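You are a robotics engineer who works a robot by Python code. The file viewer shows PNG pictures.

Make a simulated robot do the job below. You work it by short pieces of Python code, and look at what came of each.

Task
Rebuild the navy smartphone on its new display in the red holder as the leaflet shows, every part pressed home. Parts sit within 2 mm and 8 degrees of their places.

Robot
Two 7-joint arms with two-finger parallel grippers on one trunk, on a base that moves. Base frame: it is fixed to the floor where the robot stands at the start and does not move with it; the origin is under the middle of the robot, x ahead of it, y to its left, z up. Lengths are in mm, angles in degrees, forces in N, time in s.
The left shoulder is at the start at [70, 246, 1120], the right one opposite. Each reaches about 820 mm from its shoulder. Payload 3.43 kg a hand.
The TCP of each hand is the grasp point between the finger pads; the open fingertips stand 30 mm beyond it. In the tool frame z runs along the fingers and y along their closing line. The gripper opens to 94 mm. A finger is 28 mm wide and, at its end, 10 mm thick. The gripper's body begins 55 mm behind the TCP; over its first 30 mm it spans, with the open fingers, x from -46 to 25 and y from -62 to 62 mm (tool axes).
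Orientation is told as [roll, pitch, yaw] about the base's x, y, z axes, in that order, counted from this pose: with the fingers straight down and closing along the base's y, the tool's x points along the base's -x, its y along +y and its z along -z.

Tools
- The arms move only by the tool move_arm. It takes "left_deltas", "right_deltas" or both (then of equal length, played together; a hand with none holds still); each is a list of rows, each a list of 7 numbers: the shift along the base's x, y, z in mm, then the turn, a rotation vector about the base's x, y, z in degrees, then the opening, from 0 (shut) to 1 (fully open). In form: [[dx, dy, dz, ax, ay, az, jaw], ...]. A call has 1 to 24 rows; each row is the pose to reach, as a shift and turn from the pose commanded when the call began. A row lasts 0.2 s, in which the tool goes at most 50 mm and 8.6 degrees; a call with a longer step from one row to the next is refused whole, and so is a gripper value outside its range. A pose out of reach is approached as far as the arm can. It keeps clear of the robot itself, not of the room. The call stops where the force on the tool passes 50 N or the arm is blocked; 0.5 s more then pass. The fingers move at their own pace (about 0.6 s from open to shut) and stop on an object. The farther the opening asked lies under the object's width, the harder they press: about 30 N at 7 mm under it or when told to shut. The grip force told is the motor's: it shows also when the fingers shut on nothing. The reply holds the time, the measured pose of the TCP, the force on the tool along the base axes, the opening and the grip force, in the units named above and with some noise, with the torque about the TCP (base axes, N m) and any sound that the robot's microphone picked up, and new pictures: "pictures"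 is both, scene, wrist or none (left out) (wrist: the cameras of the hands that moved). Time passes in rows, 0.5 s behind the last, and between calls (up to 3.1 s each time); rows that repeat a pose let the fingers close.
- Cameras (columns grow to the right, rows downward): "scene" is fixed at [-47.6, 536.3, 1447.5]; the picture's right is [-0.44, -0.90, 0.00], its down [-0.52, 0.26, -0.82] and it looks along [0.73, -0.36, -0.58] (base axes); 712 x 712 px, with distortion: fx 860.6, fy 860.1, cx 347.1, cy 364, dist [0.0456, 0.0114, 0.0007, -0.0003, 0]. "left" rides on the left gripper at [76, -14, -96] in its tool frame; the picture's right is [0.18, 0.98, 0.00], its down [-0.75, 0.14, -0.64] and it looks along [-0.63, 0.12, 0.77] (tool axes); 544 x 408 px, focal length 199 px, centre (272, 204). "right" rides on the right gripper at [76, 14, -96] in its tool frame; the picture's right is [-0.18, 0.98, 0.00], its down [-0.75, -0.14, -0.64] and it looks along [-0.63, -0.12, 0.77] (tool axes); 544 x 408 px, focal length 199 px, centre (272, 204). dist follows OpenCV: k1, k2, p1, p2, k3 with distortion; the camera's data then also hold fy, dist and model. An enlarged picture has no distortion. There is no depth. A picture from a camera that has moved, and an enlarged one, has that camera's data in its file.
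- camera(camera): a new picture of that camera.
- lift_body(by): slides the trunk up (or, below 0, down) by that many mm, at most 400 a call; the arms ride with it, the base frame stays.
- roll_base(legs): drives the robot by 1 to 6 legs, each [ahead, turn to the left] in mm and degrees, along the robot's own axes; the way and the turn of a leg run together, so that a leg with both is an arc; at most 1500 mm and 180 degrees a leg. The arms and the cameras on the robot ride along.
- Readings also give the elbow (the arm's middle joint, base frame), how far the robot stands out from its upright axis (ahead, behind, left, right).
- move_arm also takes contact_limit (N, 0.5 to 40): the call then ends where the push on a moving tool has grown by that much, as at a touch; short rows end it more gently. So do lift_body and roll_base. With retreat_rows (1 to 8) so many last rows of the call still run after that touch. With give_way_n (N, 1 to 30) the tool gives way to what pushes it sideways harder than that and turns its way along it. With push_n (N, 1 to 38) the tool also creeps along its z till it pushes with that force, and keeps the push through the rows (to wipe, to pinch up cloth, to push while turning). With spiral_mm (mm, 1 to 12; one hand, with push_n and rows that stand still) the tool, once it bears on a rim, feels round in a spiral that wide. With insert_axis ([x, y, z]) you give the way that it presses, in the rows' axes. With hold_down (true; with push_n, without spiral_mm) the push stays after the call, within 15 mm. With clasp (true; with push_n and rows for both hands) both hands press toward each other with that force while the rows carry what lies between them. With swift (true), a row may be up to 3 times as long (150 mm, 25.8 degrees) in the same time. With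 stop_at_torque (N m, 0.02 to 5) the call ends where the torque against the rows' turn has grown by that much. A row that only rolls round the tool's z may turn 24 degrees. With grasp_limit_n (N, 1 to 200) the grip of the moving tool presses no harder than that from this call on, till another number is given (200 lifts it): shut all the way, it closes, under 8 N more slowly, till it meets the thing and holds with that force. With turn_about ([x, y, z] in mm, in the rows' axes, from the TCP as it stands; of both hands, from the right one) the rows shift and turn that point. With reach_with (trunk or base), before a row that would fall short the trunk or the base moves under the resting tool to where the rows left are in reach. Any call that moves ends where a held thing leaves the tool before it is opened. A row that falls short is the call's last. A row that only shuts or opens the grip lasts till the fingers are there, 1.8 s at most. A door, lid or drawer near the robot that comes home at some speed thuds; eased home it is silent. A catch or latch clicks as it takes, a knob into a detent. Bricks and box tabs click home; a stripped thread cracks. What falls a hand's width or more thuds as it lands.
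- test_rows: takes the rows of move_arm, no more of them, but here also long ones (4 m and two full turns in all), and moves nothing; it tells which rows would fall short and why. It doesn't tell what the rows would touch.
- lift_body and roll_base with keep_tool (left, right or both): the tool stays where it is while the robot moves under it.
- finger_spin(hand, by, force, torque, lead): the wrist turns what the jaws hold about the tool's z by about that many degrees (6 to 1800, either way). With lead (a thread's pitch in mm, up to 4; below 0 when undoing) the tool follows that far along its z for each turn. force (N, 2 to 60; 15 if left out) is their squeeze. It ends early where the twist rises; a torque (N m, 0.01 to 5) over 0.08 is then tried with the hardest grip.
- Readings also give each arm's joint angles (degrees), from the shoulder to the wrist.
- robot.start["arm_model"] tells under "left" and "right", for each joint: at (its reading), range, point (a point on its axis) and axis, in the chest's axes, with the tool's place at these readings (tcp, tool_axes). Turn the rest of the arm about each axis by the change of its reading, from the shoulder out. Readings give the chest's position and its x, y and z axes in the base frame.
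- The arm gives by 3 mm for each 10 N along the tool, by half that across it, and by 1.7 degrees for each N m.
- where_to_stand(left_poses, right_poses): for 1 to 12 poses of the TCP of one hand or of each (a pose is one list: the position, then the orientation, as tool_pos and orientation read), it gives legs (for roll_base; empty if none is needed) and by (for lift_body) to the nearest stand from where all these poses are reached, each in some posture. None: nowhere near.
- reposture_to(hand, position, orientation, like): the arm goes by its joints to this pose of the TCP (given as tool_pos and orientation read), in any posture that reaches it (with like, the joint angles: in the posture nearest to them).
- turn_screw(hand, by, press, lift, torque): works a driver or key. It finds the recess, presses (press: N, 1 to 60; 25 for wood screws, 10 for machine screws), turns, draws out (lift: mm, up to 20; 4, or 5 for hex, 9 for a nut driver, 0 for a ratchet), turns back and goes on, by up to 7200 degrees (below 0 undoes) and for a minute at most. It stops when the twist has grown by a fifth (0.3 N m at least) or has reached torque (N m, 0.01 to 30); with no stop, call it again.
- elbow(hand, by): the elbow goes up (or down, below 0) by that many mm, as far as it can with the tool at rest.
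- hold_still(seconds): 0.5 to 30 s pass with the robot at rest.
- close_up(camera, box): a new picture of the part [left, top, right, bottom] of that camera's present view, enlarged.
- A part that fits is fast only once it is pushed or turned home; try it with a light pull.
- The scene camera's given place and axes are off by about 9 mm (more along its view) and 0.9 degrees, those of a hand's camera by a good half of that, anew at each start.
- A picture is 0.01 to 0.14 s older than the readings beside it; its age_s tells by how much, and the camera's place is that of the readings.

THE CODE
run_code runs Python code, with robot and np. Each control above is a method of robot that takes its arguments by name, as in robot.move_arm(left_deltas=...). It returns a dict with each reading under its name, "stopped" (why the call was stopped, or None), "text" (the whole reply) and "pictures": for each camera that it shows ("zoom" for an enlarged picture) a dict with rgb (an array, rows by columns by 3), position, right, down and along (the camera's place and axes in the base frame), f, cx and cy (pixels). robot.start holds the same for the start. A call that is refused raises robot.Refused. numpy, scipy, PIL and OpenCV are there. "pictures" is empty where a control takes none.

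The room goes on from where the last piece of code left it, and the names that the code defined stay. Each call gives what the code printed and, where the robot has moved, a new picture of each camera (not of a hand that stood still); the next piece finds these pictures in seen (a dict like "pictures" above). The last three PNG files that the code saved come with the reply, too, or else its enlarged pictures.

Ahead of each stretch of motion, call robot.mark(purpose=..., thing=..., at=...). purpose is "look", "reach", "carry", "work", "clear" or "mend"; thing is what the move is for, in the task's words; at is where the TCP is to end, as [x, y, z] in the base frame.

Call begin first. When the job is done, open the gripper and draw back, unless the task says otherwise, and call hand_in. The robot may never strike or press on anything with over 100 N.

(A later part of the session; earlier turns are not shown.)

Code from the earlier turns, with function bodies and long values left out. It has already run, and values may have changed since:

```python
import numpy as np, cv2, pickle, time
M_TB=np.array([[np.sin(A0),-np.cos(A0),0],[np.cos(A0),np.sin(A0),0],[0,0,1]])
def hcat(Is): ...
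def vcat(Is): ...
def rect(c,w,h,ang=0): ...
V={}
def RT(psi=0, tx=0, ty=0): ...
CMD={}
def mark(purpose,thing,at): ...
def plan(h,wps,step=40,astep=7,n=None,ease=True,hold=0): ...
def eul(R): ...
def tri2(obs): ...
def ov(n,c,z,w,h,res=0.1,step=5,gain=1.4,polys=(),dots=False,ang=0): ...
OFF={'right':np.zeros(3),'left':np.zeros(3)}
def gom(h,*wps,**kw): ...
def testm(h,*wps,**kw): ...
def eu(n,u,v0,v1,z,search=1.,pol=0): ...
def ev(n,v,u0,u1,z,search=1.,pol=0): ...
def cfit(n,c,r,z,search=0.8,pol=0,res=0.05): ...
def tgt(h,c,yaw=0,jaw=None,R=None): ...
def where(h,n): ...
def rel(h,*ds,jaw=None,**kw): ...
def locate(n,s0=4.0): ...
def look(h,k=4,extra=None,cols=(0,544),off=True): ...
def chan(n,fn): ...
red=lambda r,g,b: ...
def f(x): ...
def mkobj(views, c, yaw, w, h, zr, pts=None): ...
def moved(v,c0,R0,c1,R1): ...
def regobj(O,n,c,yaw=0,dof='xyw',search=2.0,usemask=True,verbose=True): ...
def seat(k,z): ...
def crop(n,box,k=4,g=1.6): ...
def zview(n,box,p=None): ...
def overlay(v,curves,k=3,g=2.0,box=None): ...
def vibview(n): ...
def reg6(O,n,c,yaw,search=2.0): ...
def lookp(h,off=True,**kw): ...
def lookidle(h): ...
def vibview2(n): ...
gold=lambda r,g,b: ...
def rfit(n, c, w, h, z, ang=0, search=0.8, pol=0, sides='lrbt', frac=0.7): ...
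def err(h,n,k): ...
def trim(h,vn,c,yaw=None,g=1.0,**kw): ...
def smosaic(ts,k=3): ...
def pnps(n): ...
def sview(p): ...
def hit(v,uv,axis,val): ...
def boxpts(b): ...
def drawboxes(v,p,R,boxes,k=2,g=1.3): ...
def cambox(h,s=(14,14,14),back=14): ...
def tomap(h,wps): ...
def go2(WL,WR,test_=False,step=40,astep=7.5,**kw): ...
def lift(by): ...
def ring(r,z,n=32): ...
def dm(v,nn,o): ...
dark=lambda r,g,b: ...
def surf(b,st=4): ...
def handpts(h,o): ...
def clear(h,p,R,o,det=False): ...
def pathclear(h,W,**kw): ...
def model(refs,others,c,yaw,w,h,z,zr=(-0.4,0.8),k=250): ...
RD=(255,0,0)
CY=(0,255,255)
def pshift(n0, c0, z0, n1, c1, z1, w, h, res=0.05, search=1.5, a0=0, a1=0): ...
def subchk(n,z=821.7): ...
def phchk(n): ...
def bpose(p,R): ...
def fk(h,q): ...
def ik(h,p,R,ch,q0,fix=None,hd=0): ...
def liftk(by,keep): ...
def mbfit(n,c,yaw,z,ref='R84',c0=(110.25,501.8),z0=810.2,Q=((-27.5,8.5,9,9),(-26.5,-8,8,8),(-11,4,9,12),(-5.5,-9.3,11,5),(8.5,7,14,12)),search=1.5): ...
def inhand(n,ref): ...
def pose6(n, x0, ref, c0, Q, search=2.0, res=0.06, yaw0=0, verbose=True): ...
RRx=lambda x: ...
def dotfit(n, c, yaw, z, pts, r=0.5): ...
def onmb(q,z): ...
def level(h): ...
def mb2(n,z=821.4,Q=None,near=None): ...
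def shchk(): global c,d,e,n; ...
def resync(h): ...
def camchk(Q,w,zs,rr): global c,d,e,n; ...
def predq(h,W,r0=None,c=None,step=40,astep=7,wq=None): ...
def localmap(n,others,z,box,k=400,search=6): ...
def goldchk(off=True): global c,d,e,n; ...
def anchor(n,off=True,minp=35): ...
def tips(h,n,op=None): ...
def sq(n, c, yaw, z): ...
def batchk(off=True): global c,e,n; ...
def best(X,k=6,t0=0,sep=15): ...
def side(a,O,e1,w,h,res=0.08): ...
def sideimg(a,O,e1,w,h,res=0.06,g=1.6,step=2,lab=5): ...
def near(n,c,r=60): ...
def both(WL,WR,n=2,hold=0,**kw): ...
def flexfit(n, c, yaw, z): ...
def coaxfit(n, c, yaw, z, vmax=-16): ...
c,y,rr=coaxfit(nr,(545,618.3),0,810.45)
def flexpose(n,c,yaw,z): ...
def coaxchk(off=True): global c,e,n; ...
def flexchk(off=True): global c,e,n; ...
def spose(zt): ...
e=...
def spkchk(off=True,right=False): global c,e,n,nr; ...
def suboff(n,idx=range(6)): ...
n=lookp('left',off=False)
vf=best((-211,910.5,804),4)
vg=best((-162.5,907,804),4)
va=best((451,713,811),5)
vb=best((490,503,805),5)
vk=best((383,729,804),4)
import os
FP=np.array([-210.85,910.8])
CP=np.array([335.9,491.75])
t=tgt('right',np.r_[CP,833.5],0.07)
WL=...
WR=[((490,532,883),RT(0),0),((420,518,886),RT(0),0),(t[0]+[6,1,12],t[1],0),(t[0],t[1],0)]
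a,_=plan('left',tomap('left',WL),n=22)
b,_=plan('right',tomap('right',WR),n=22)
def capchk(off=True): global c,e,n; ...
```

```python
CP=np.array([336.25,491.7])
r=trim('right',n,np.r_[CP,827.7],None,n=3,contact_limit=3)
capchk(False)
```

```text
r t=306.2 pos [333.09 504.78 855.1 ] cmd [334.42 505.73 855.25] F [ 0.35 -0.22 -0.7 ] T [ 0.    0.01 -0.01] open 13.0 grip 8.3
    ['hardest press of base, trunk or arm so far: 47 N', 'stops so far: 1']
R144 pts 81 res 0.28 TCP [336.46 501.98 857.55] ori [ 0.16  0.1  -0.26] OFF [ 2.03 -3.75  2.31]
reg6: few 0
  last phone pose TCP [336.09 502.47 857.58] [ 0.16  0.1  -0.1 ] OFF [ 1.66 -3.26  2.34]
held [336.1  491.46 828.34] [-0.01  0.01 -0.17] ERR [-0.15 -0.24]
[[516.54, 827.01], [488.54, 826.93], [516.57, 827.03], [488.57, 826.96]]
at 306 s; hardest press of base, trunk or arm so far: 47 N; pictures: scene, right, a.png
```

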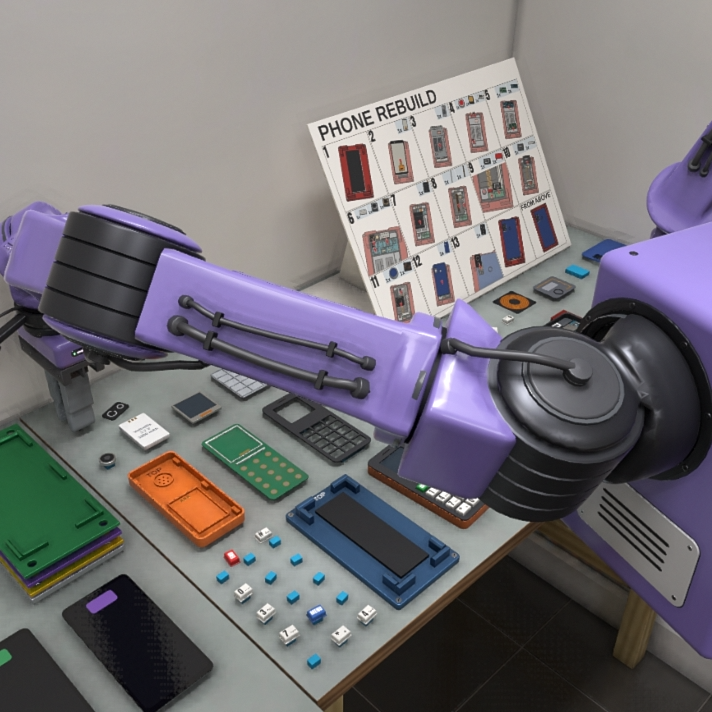

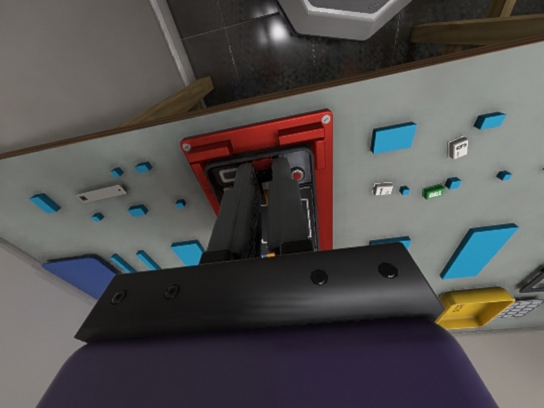

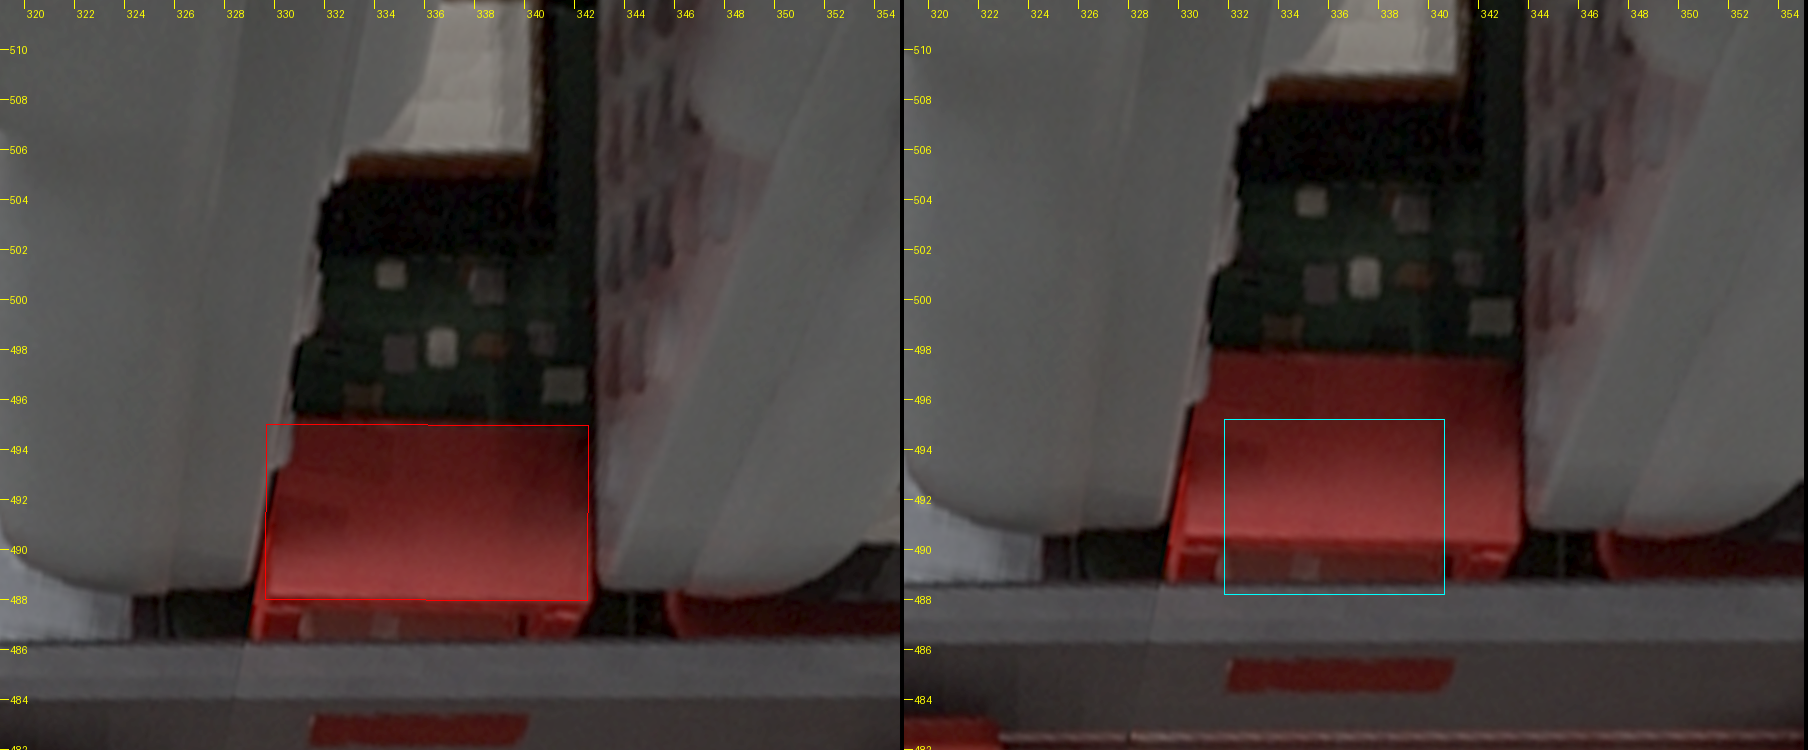

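```python
r=rel('right',(0.12,0.15,-1.2),n=2,contact_limit=2.5)
capchk(False)
```

```text
r t=306.8 pos [333.7  503.42 853.7 ] cmd [334.54 505.88 854.05] F [ 0.28  0.22 -0.3 ] T [ 0.    0.   -0.01] open 13.0 grip 8.3
    ['hardest press of base, trunk or arm so far: 47 N', 'stops so far: 1']
R145 pts 78 res 0.31 TCP [336.57 502.29 856.32] ori [ 0.16  0.09 -0.27] OFF [ 2.03 -3.59  2.27]
reg6: few 0
  last phone pose TCP [336.2  502.78 856.35] [ 0.16  0.09 -0.11] OFF [ 1.65 -3.1   2.3 ]
held [336.22 491.77 827.1 ] [-0.01  0.   -0.18] ERR [-0.03  0.07]
[[516.85, 825.78], [488.85, 825.7], [516.88, 825.8], [488.88, 825.72]]
at 307 s; hardest press of base, trunk or arm so far: 47 N; pictures: scene, a.png
```

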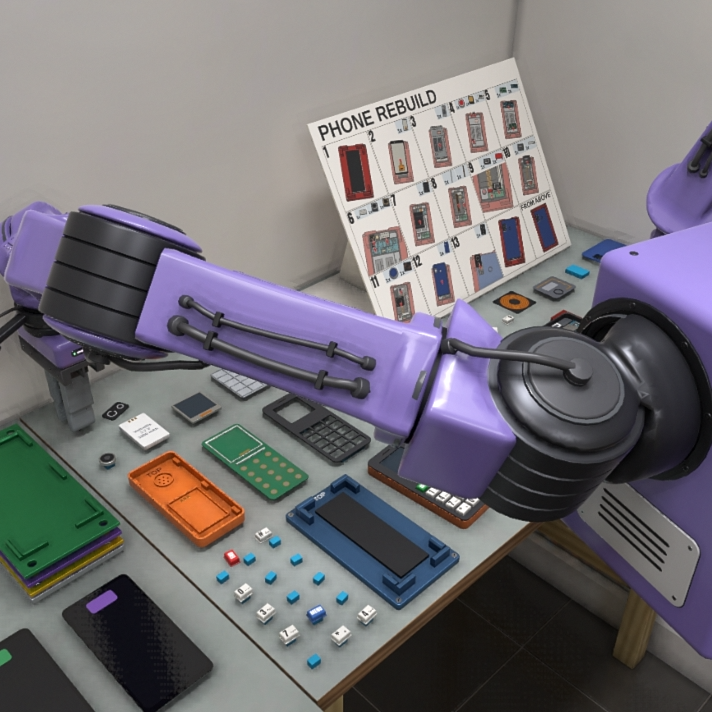

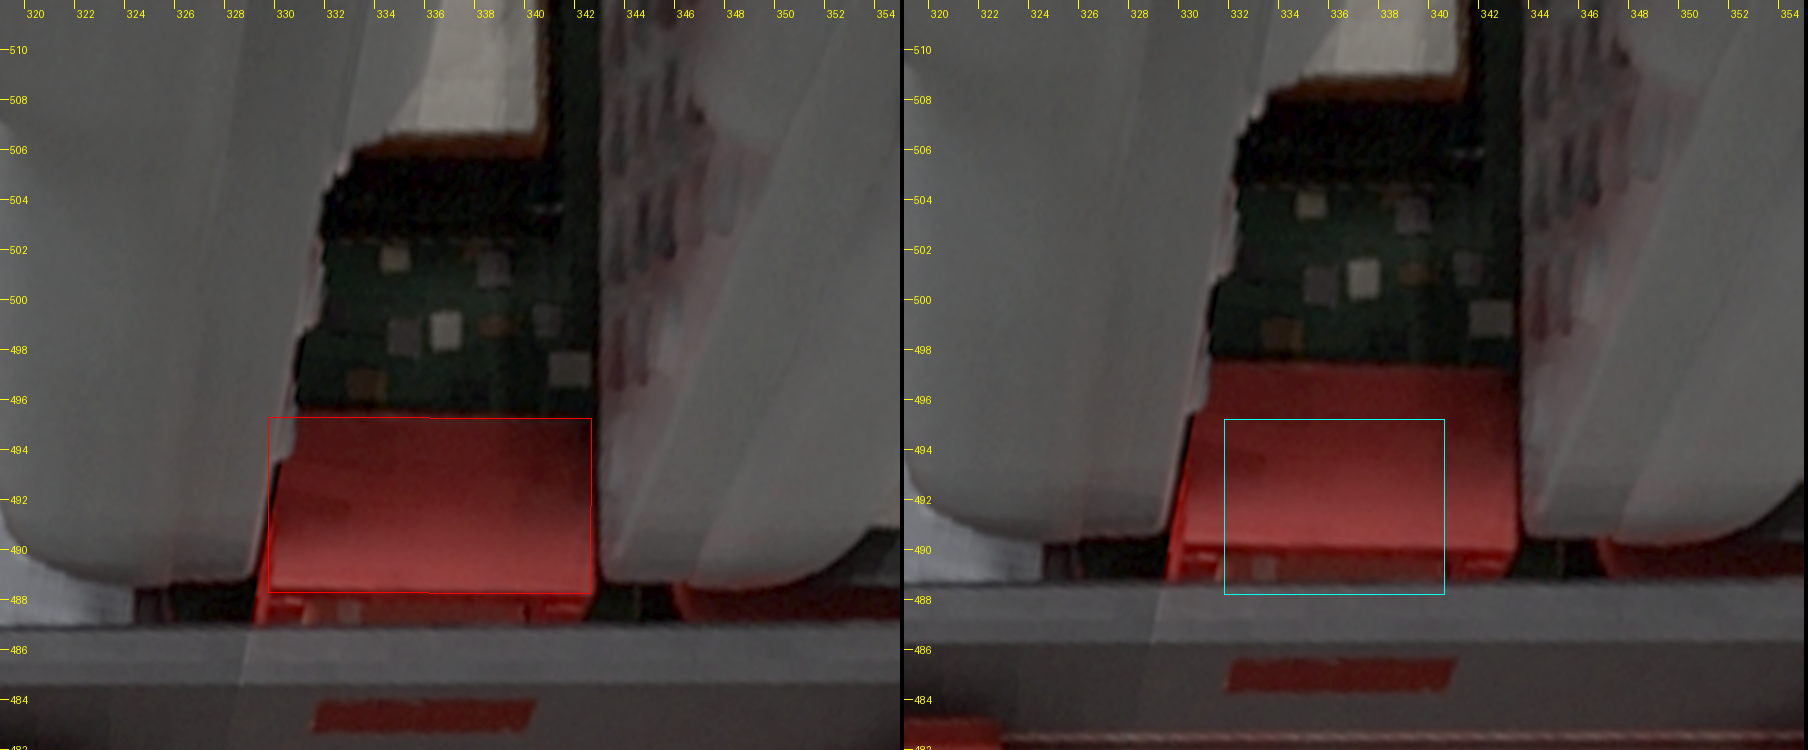

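```python
mark('clear','red cap',(336.2,502.8,856.4))
r=rel('right',(0,0,0),jaw=17,n=1,hold=1,grasp_limit_n=200)
n=lookp('right')
hcat([ov(n,(337,497),z,36,30,0.04,2,1.5,polys=[(rect(CP,12.9,7,0),CY)]) for z in(826,824.9)]).save('a.png')
```

```text
r t=307.6 pos [333.54 503.58 853.8 ] cmd [334.54 505.88 854.05] F [-0.5  -0.26 -0.6 ] T [-0.   -0.01  0.  ] open 16.8 grip 0.3
    ['hardest press of base, trunk or arm so far: 47 N', 'stops so far: 1']
R146 pts 77 res 0.32 TCP [336.49 502.39 856.32] ori [ 0.14  0.07 -0.27] OFF [ 1.95 -3.48  2.27]
reg6: few 0
  last phone pose TCP [336.12 502.88 856.35] [ 0.14  0.07 -0.11] OFF [ 1.58 -2.99  2.3 ]
at 308 s; hardest press of base, trunk or arm so far: 47 N; pictures: scene, right, a.png
```

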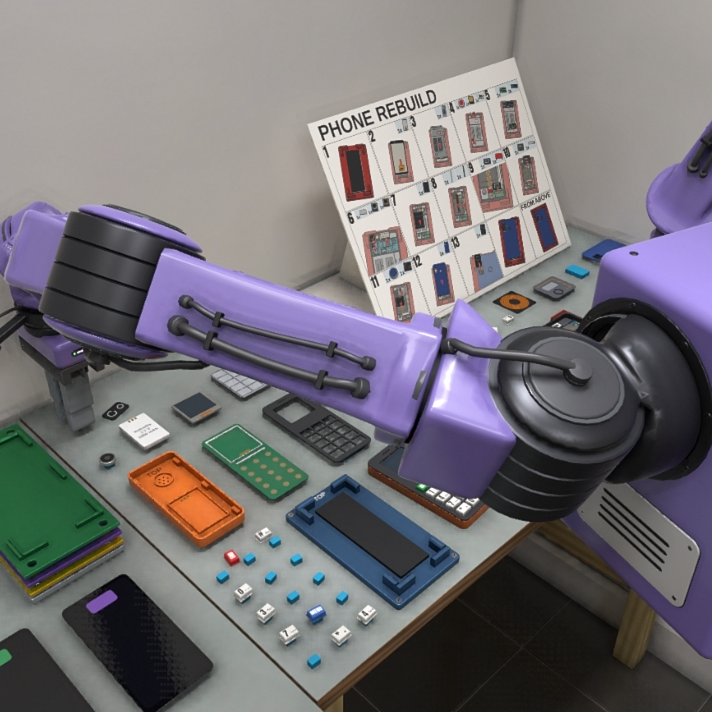

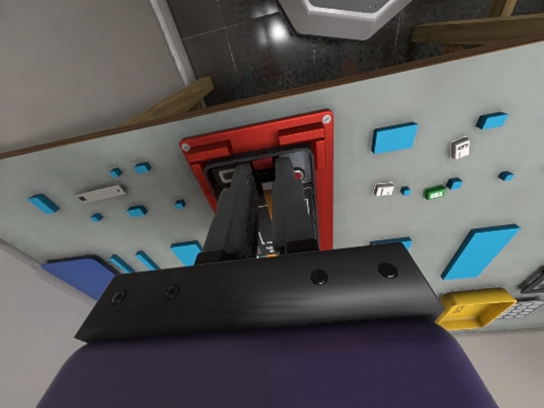

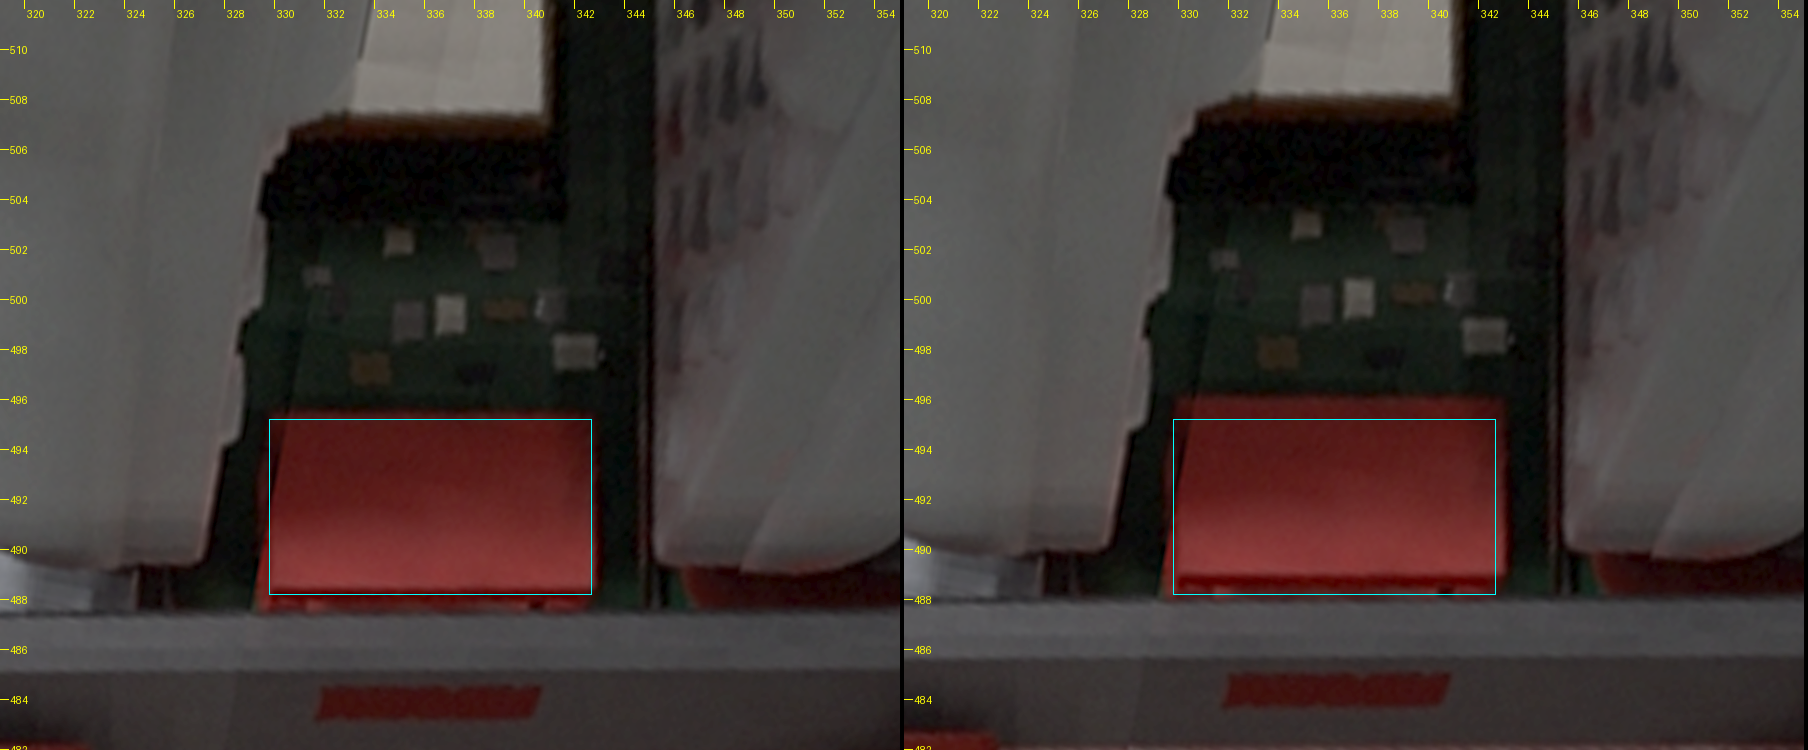

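```python
mark('work','red cap',(335.3,502.1,856.8))
R=RT(0,0,-6);p=np.array([335.3,491.4,828.6])-R@[14,0,30.6];print(p)
W=[((336,502.7,859.2),RT(0,0,-1.5),17),(p,R,0)]
testm('right',*W,n=3)
r=gom('right',*W,n=3,hold=2)
n=lookp('right',off=False);print(tips('right',n))
hcat([ov(n,(337,497),z,36,30,0.04,2,1.5,polys=[(rect(CP,12.9,7,0),CY)]) for z in(826,)]).save('a.png')
```

```text
[335.3  502.12 860.5 ]
3 every row is in reach
r t=308.8 pos [334.48 504.22 858.9 ] cmd [333.72 505.12 858.2 ] F [ 0.69  0.51 -0.8 ] T [ 0.06 -0.02  0.03] open 0.0 grip 22.9
    ['hardest press of base, trunk or arm so far: 47 N', 'stops so far: 1']
R147 pts 61 res 0.37 TCP [336.2  501.34 860.04] ori [ 6.19 -0.01  0.11] OFF [ 2.48 -3.78  1.85]
reg6: few 0
  last phone pose TCP [335.83 501.82 860.07] [ 6.19 -0.01  0.27] OFF [ 2.11 -3.29  1.88]
[[335.75 519.04 831.16]
 [335.88 491.21 828.14]
 [335.75 519.04 831.16]
 [335.88 491.21 828.14]]
at 309 s; hardest press of base, trunk or arm so far: 47 N; pictures: scene, right, a.png
```

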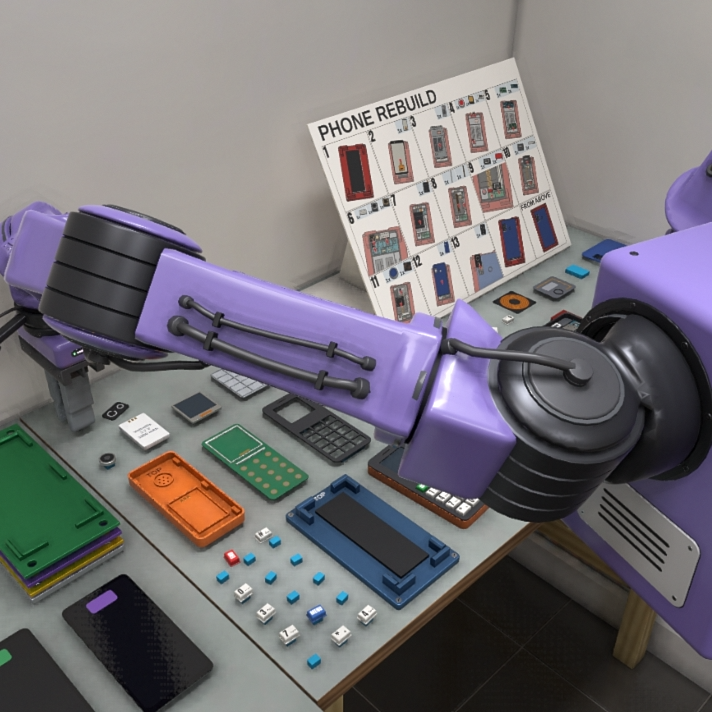

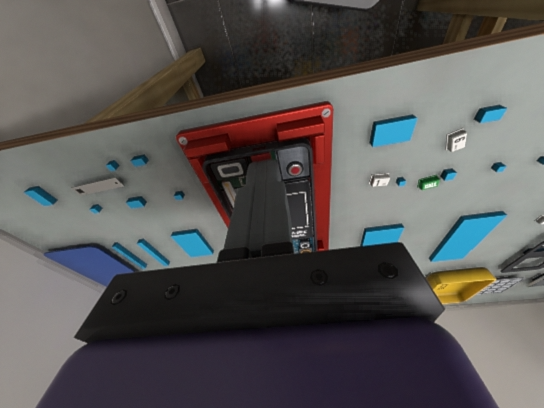

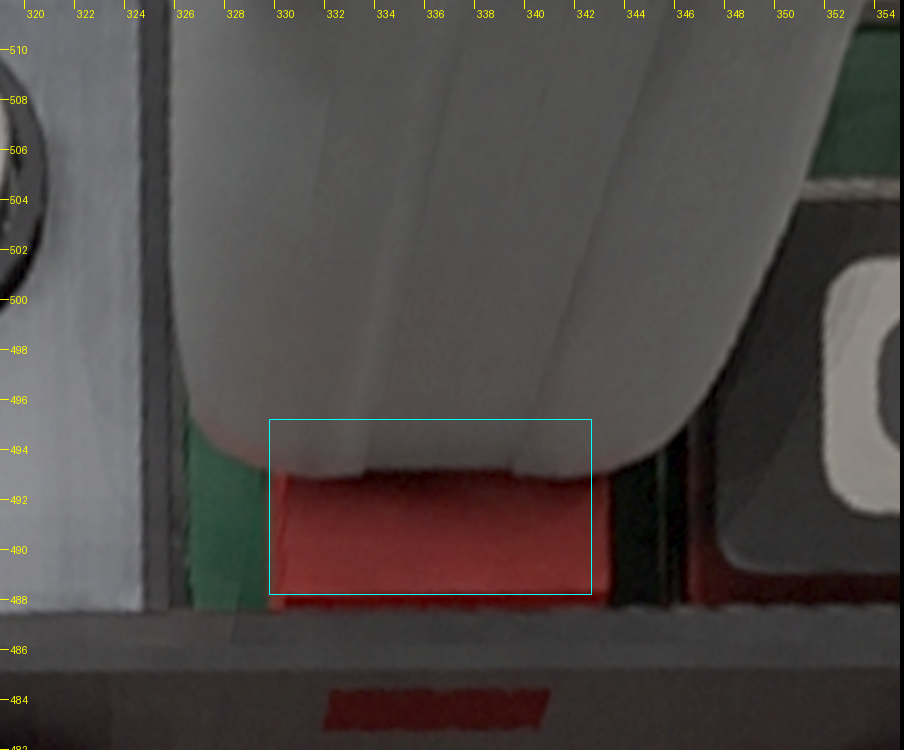

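```python
r=rel('right',(0,0,-9.5),n=5,contact_limit=14)
n=lookp('right',off=False);print(tips('right',n))
hcat([ov(n,(342,497),z,56,30,0.05,2,1.5,polys=[(rect(CP,12.9,7,0),CY)]) for z in(824.9,)]).save('a.png')
```

```text
r t=310.4 pos [333.   503.86 854.8 ] cmd [333.72 505.12 854.2 ] F [-0.4  -1.55  2.9 ] T [-0.06 -0.01 -0.02] open 0.0 grip 23.3
    ['heard: snap', 'hardest press of base, trunk or arm so far: 47 N', 'stops so far: 1', "stopped in row 5 (right hand): the force on the tool changed by as much as was asked; the commanded pose now lies on the row's line, as far along as the tool got"]
R148 pts 85 res 0.36 TCP [336.08 502.01 857.37] ori [6.   0.   0.12] OFF [ 2.36 -3.11  3.17]
reg6: few 0
  last phone pose TCP [335.71 502.5  857.4 ] [6.   0.   0.28] OFF [ 1.98 -2.62  3.2 ]
[[335.62 519.63 828.44]
 [335.76 491.78 825.51]
 [335.62 519.63 828.44]
 [335.76 491.78 825.51]]
at 310 s; hardest press of base, trunk or arm so far: 47 N; pictures: scene, a.png
```

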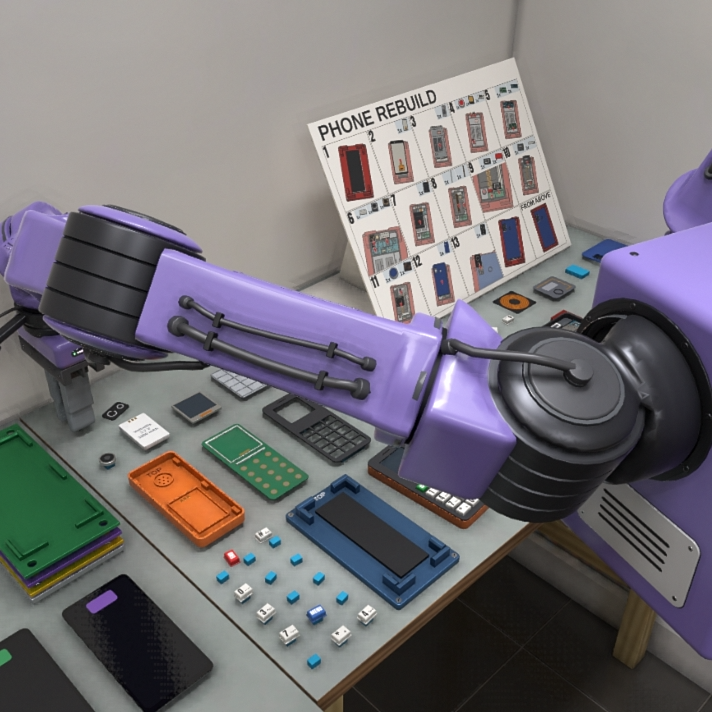

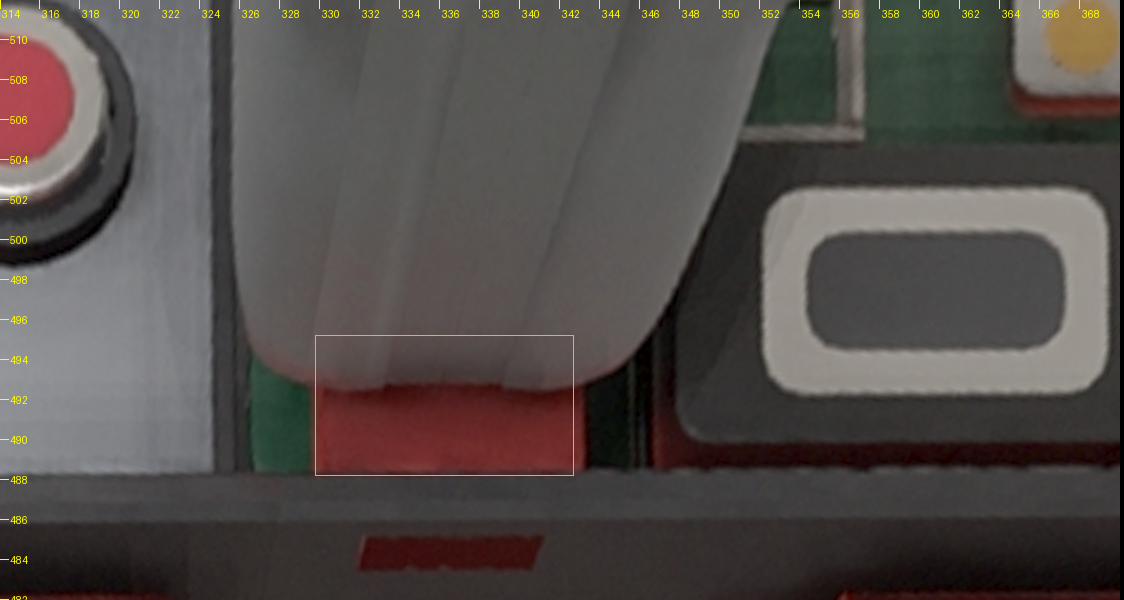

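```python
va=best((451,713,811),10)
obs=[];obs2=[]
for a in va:
    try:
        f_=rfit(a,(445.6,718.3),26,12,810,0,1.6,pol=1);print(a,V[a].get('anch'),f_.round(2))
        if abs(f_[2]-26)<0.5 and abs(f_[3]-12)<0.5: obs.append((a,np.r_[f_[:2],810]))
    except Exception as e: pass
print(tri2(obs))
vcat([hcat([ov(a,(451,711),809.8,70,64,0.11,5,1.7) for a in va[i:i+3]]) for i in(0,3)]).save('a.png')
vbk=best((604,690,812),6)
hcat([ov(a,(603,664),811,96,176,0.2,10,1.5) for a in vbk[:4]]).save('b.png')
```

```text
L32 0.128 [341. 702. 948.]
R114 0.223 [520. 590. 942.]
R108 0.246 [522. 582. 974.]
R111 0.265 [ 521.  582. 1000.]
R39 0.268 [325. 471. 974.]
L30 0.269 [277. 670. 949.]
L28 0.298 [258. 677. 953.]
R6 0.307 [203. 599. 928.]
L29 0.322 [258. 678. 987.]
R4 0.328 [203. 598. 961.]
L32 True [445.46 719.04  26.06  11.99   0.31]
R114 None [445.77 718.58  26.05  12.15   0.29]
R108 None [446.   718.45  26.    12.06   0.18]
R111 None [446.01 718.41  26.    12.07   0.23]
R39 True [446.4  718.62  26.04  12.09  -0.01]
L30 True [445.94 719.21  26.18  12.05   0.31]
L28 True [445.81 719.28  26.14  12.04   0.28]
R6 None [446.72 718.46  26.12  12.09   0.08]
L29 True [445.51 719.02  26.12  12.01   0.29]
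R4 None [446.6  718.4   26.14  12.07   0.12]
(array([445.99, 718.76, 809.94]), array([0.5 , 0.28, 0.21, 0.26, 0.44, 0.46, 0.54, 0.64, 0.43, 0.64]))
R97 0.147 [527. 563. 926.]
R53 0.245 [535. 822. 925.]
R55 0.32 [ 522.  782. 1039.]
R57 0.347 [339. 485. 943.]
R62 0.359 [325. 555. 947.]
R48 0.361 [306. 555. 945.]
at 310 s; hardest press of base, trunk or arm so far: 47 N; pictures: a.png, b.png
```

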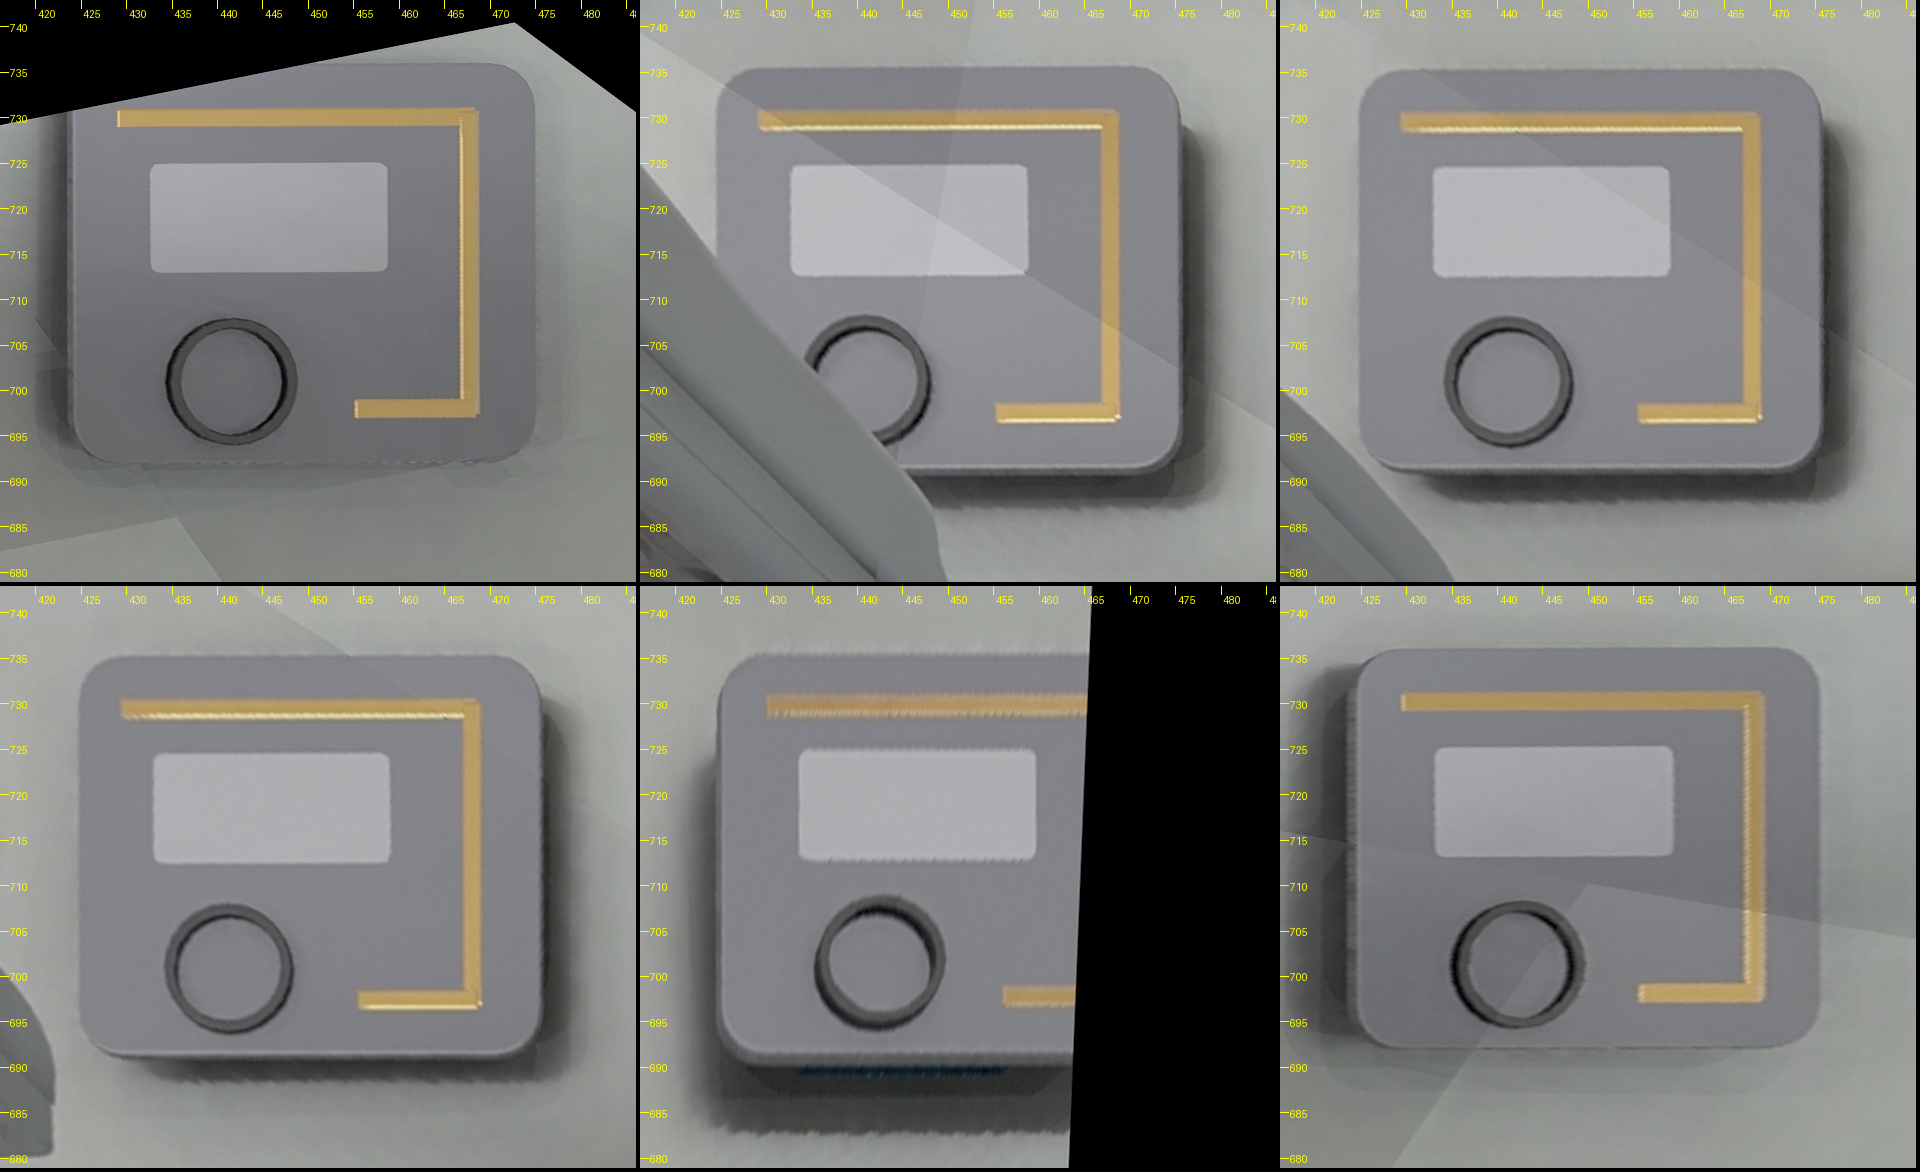

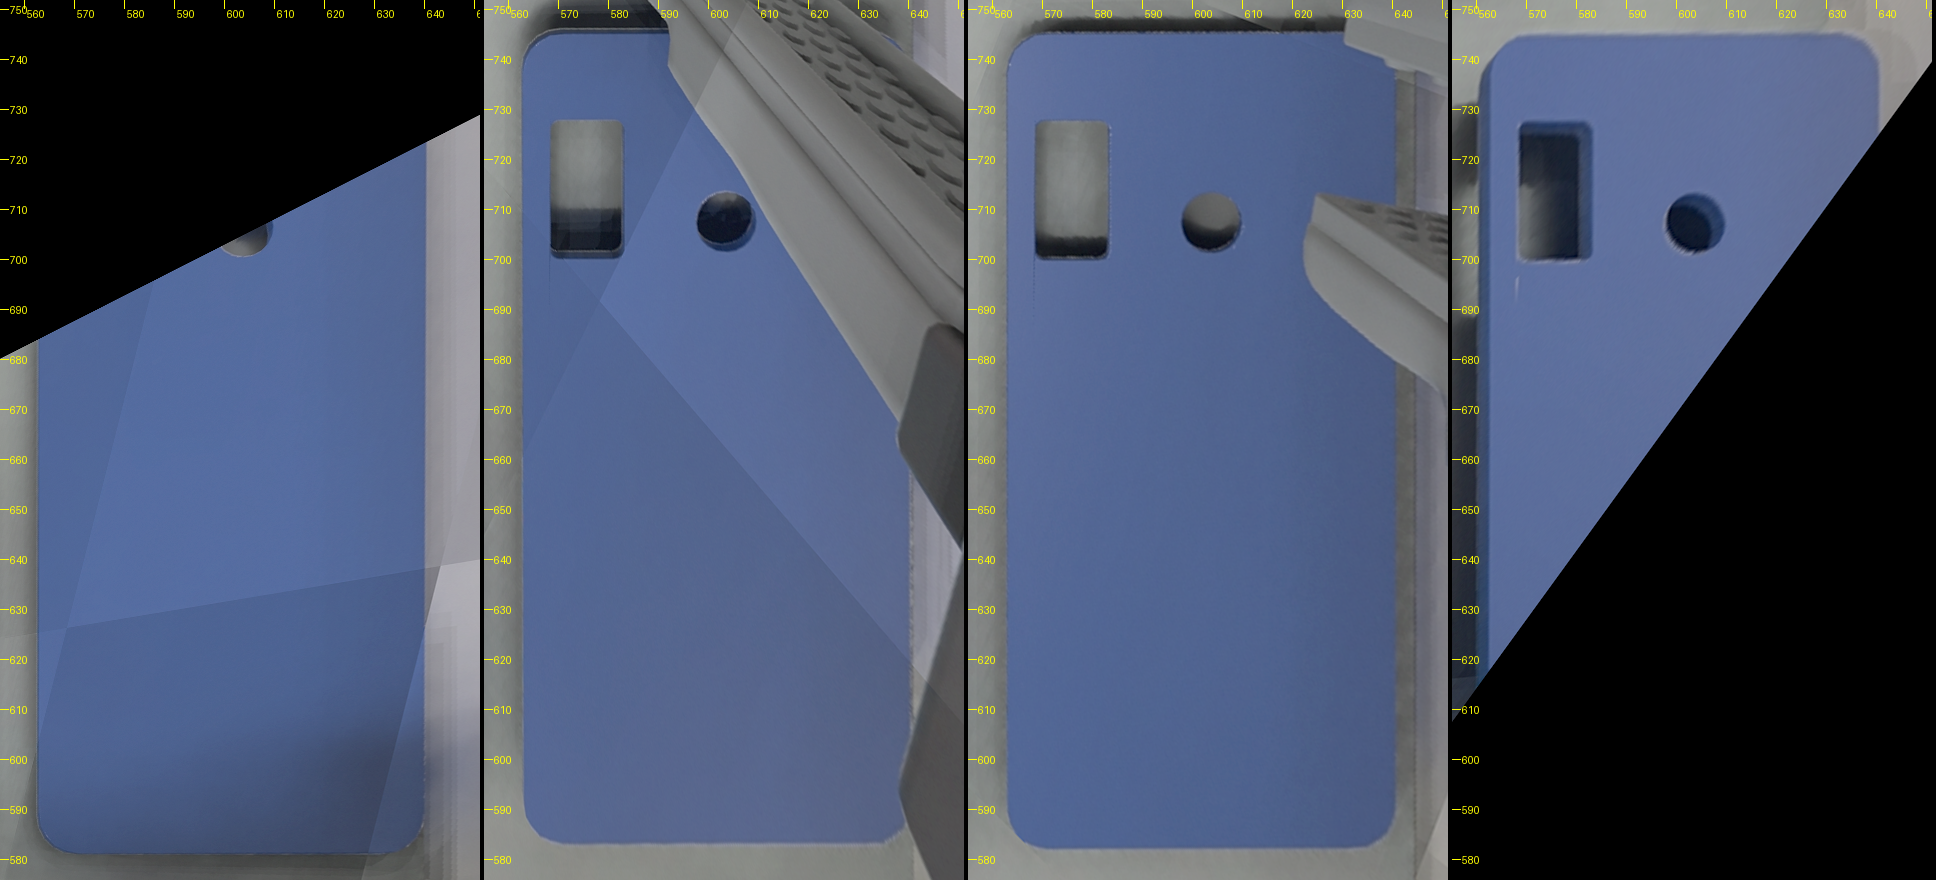

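```python
for a in('R55','R53','R57','R62','R48','R54','R52'):
    if a in V:
        try: print(a,V[a].get('anch'),V[a]['o'].round(0),'hole',cfit(a,(603.6,707.5),6,811,1.0).round(2))
        except Exception as e: print(a,e)
vcat([hcat([ov(a,(592,718),811,72,64,0.11,5,1.7) for a in L]) for L in(('R55','R53','R57'),)]).save('a.png')
for z in(810.5,811,811.5):
    print(z,'R55 edges',eu('R55',562.9,600,690,z,1.2),eu('R55',640.8,600,680,z,1.0),ev('R55',582.2,580,625,z,1.2),ev('R55',745.4,580,620,z,1.2))
    print(z,'R97 edges',eu('R97',562.8,600,670,z,1.2),eu('R97',640.2,600,680,z,1.0),ev('R97',581.3,580,625,z,1.2))
for a in('L32','R108','R111'):
    print(a,rfit(a,(450.1,713.5),50.7,43.8,809.85,0.2,0.8,frac=0.55).round(2),cfit(a,(441.3,700.8),7,810.5,0.7).round(2),rfit(a,(445.8,718.6),26,12,809.95,0.2,1,pol=1).round(2))
hcat([ov(a,(366,623),822.5,22,20,0.04,2,1.5) for a in('L45','R122','L50')]).save('b.png')
```

```text
R55 None [ 522.  782. 1039.] hole [603.73 707.48   6.05   0.05]
R53 None [535. 822. 925.] hole [603.51 707.58   5.93   0.04]
R57 True [339. 485. 943.] hole [603.71 707.38   5.93   0.07]
R62 True [325. 555. 947.] hole [602.31 706.98   5.87   0.07]
R48 True [306. 555. 945.] hole [603.67 707.15   5.91   0.06]
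R54 None [536. 823. 925.] hole [603.41 707.48   5.93   0.02]
R52 None [534. 822. 938.] hole [603.89 707.64   5.97   0.05]
810.5 R55 edges 562.8401 640.8021 581.8374 745.58276
810.5 R97 edges 562.9547 640.46204 581.18744
811 R55 edges 562.75055 640.5415 582.2766 745.6634
811 R97 edges 562.7969 639.9695 581.09875
811.5 R55 edges 562.6634 640.28314 582.71594 745.74384
811.5 R97 edges 562.6369 639.47723 581.0331
L32 [449.47 713.53  50.87  44.36   0.82] [441.02 701.01   7.17   0.08] [445.49 719.04  26.07  11.99   0.31]
R108 [450.08 713.41  50.75  43.9    0.09] [441.55 700.46   7.2    0.06] [445.98 718.49  26.01  12.07   0.18]
R111 [450.1  713.38  50.82  43.92   0.06] [441.54 700.43   7.17   0.05] [445.99 718.44  26.01  12.07   0.23]
at 310 s; hardest press of base, trunk or arm so far: 47 N; pictures: a.png, b.png
```

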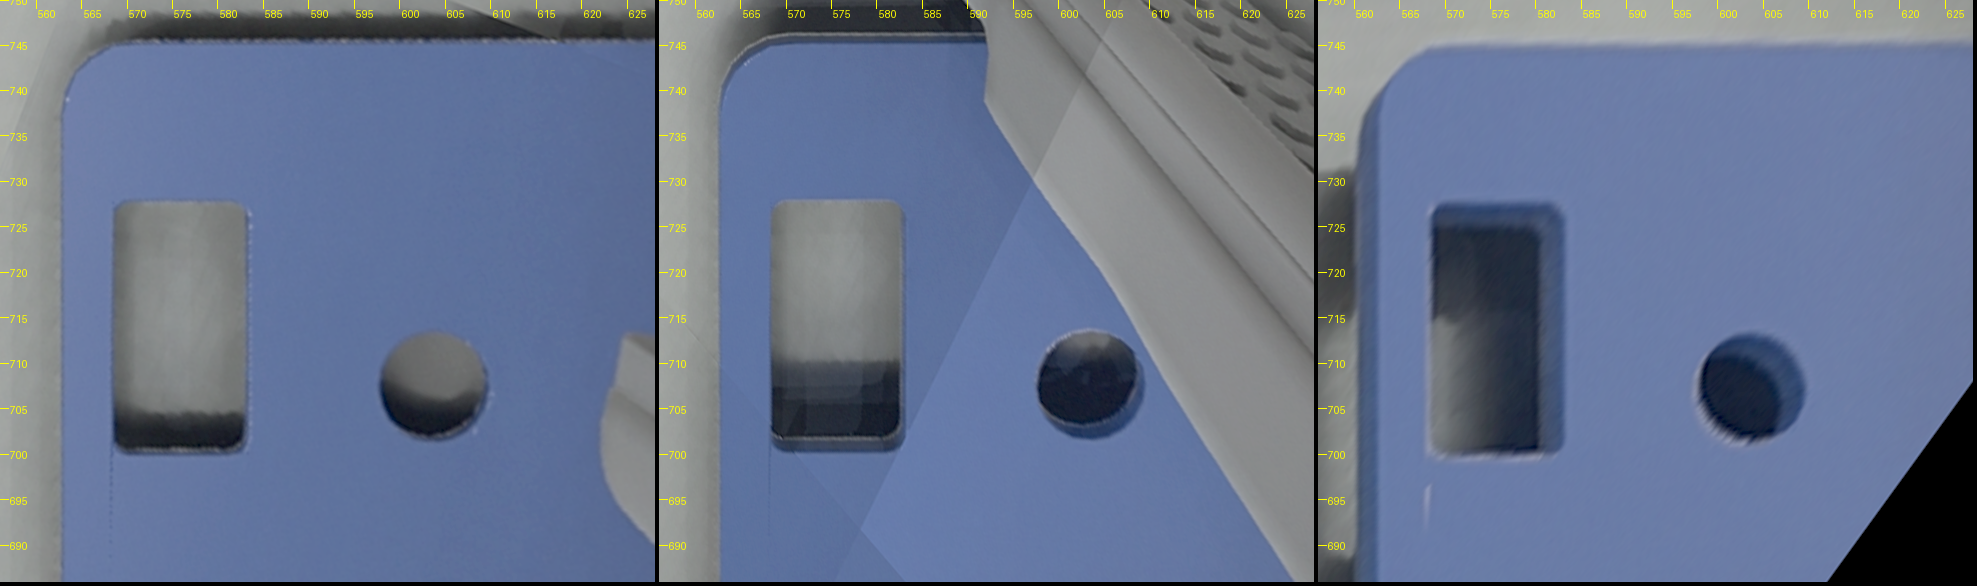

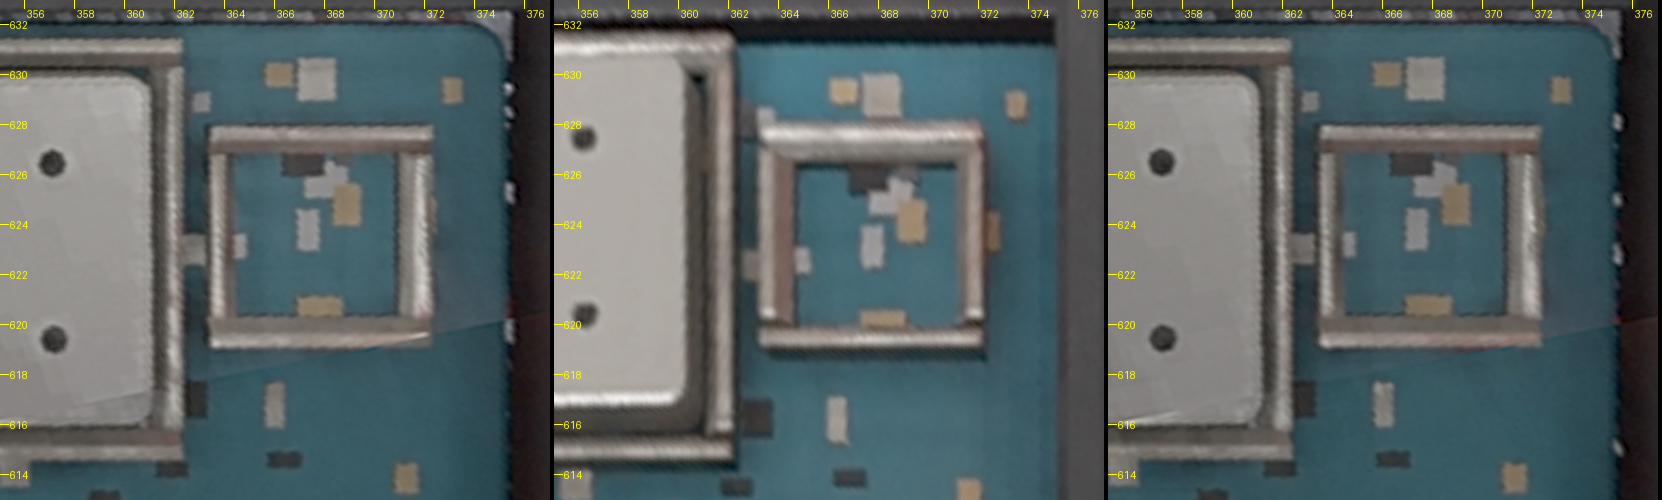

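```python
nl=look('left')
f_=cfit(nl,(-210.9,910.6),4.45,805.2,1.0);print(f_)
print(tri2([(a,np.r_[cfit(a,(-210.9,910.7),4.45,805,0.9)[:2],805]) for a in('L8','L53','L4','L51',nl)]))
print(tri2([(a,np.r_[cfit(a,(-210.9,910.7),4.45,805,0.9)[:2],805]) for a in('L53','L51',nl)]))
hcat([ov(nl,(-211,910.6),805,40,44,0.05,2,1.5),ov('L51',(-211,910.6),805,24,24,0.04,2,1.5)]).save('a.png')
AC=np.array([450.09,713.4,809.85])
WR=[((336,503,875),RT(0,0,-4),5),((370,580,892),RT(0),35),((440,695,880),RT(0),57),((AC[0],AC[1],849),RT(0),57)]
print(predq('right',WR).round(0)[-2:],np.round(pathclear('right',WR)));testm('right',*WR)
```

```text
few points 5
few points 0
L60 pts 0 res 9.00 TCP [-209.12  910.87  844.44] ori [ -0.1  -0.2 -90.2] OFF [ 2.93 -4.13  5.04]
[-210.12  910.15    4.41    0.01]
(array([-210.9 ,  910.43,  805.45]), array([0.22, 0.23, 0.17, 0.24, 0.14]))
(array([-210.89,  910.34,  805.46]), array([0.22, 0.24, 0.06]))
[[ 409.  438. 1272.  134.    5.    8.   88.    3.  -55.    9.]
 [ 413.  455. 1247.  128.    5.    8.   82.    2.  -54.    8.]] [99. 99. 99. 99. 99. 97. 74. 48.]
8 every row is in reach
at 310 s; hardest press of base, trunk or arm so far: 47 N; pictures: scene, a.png
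```

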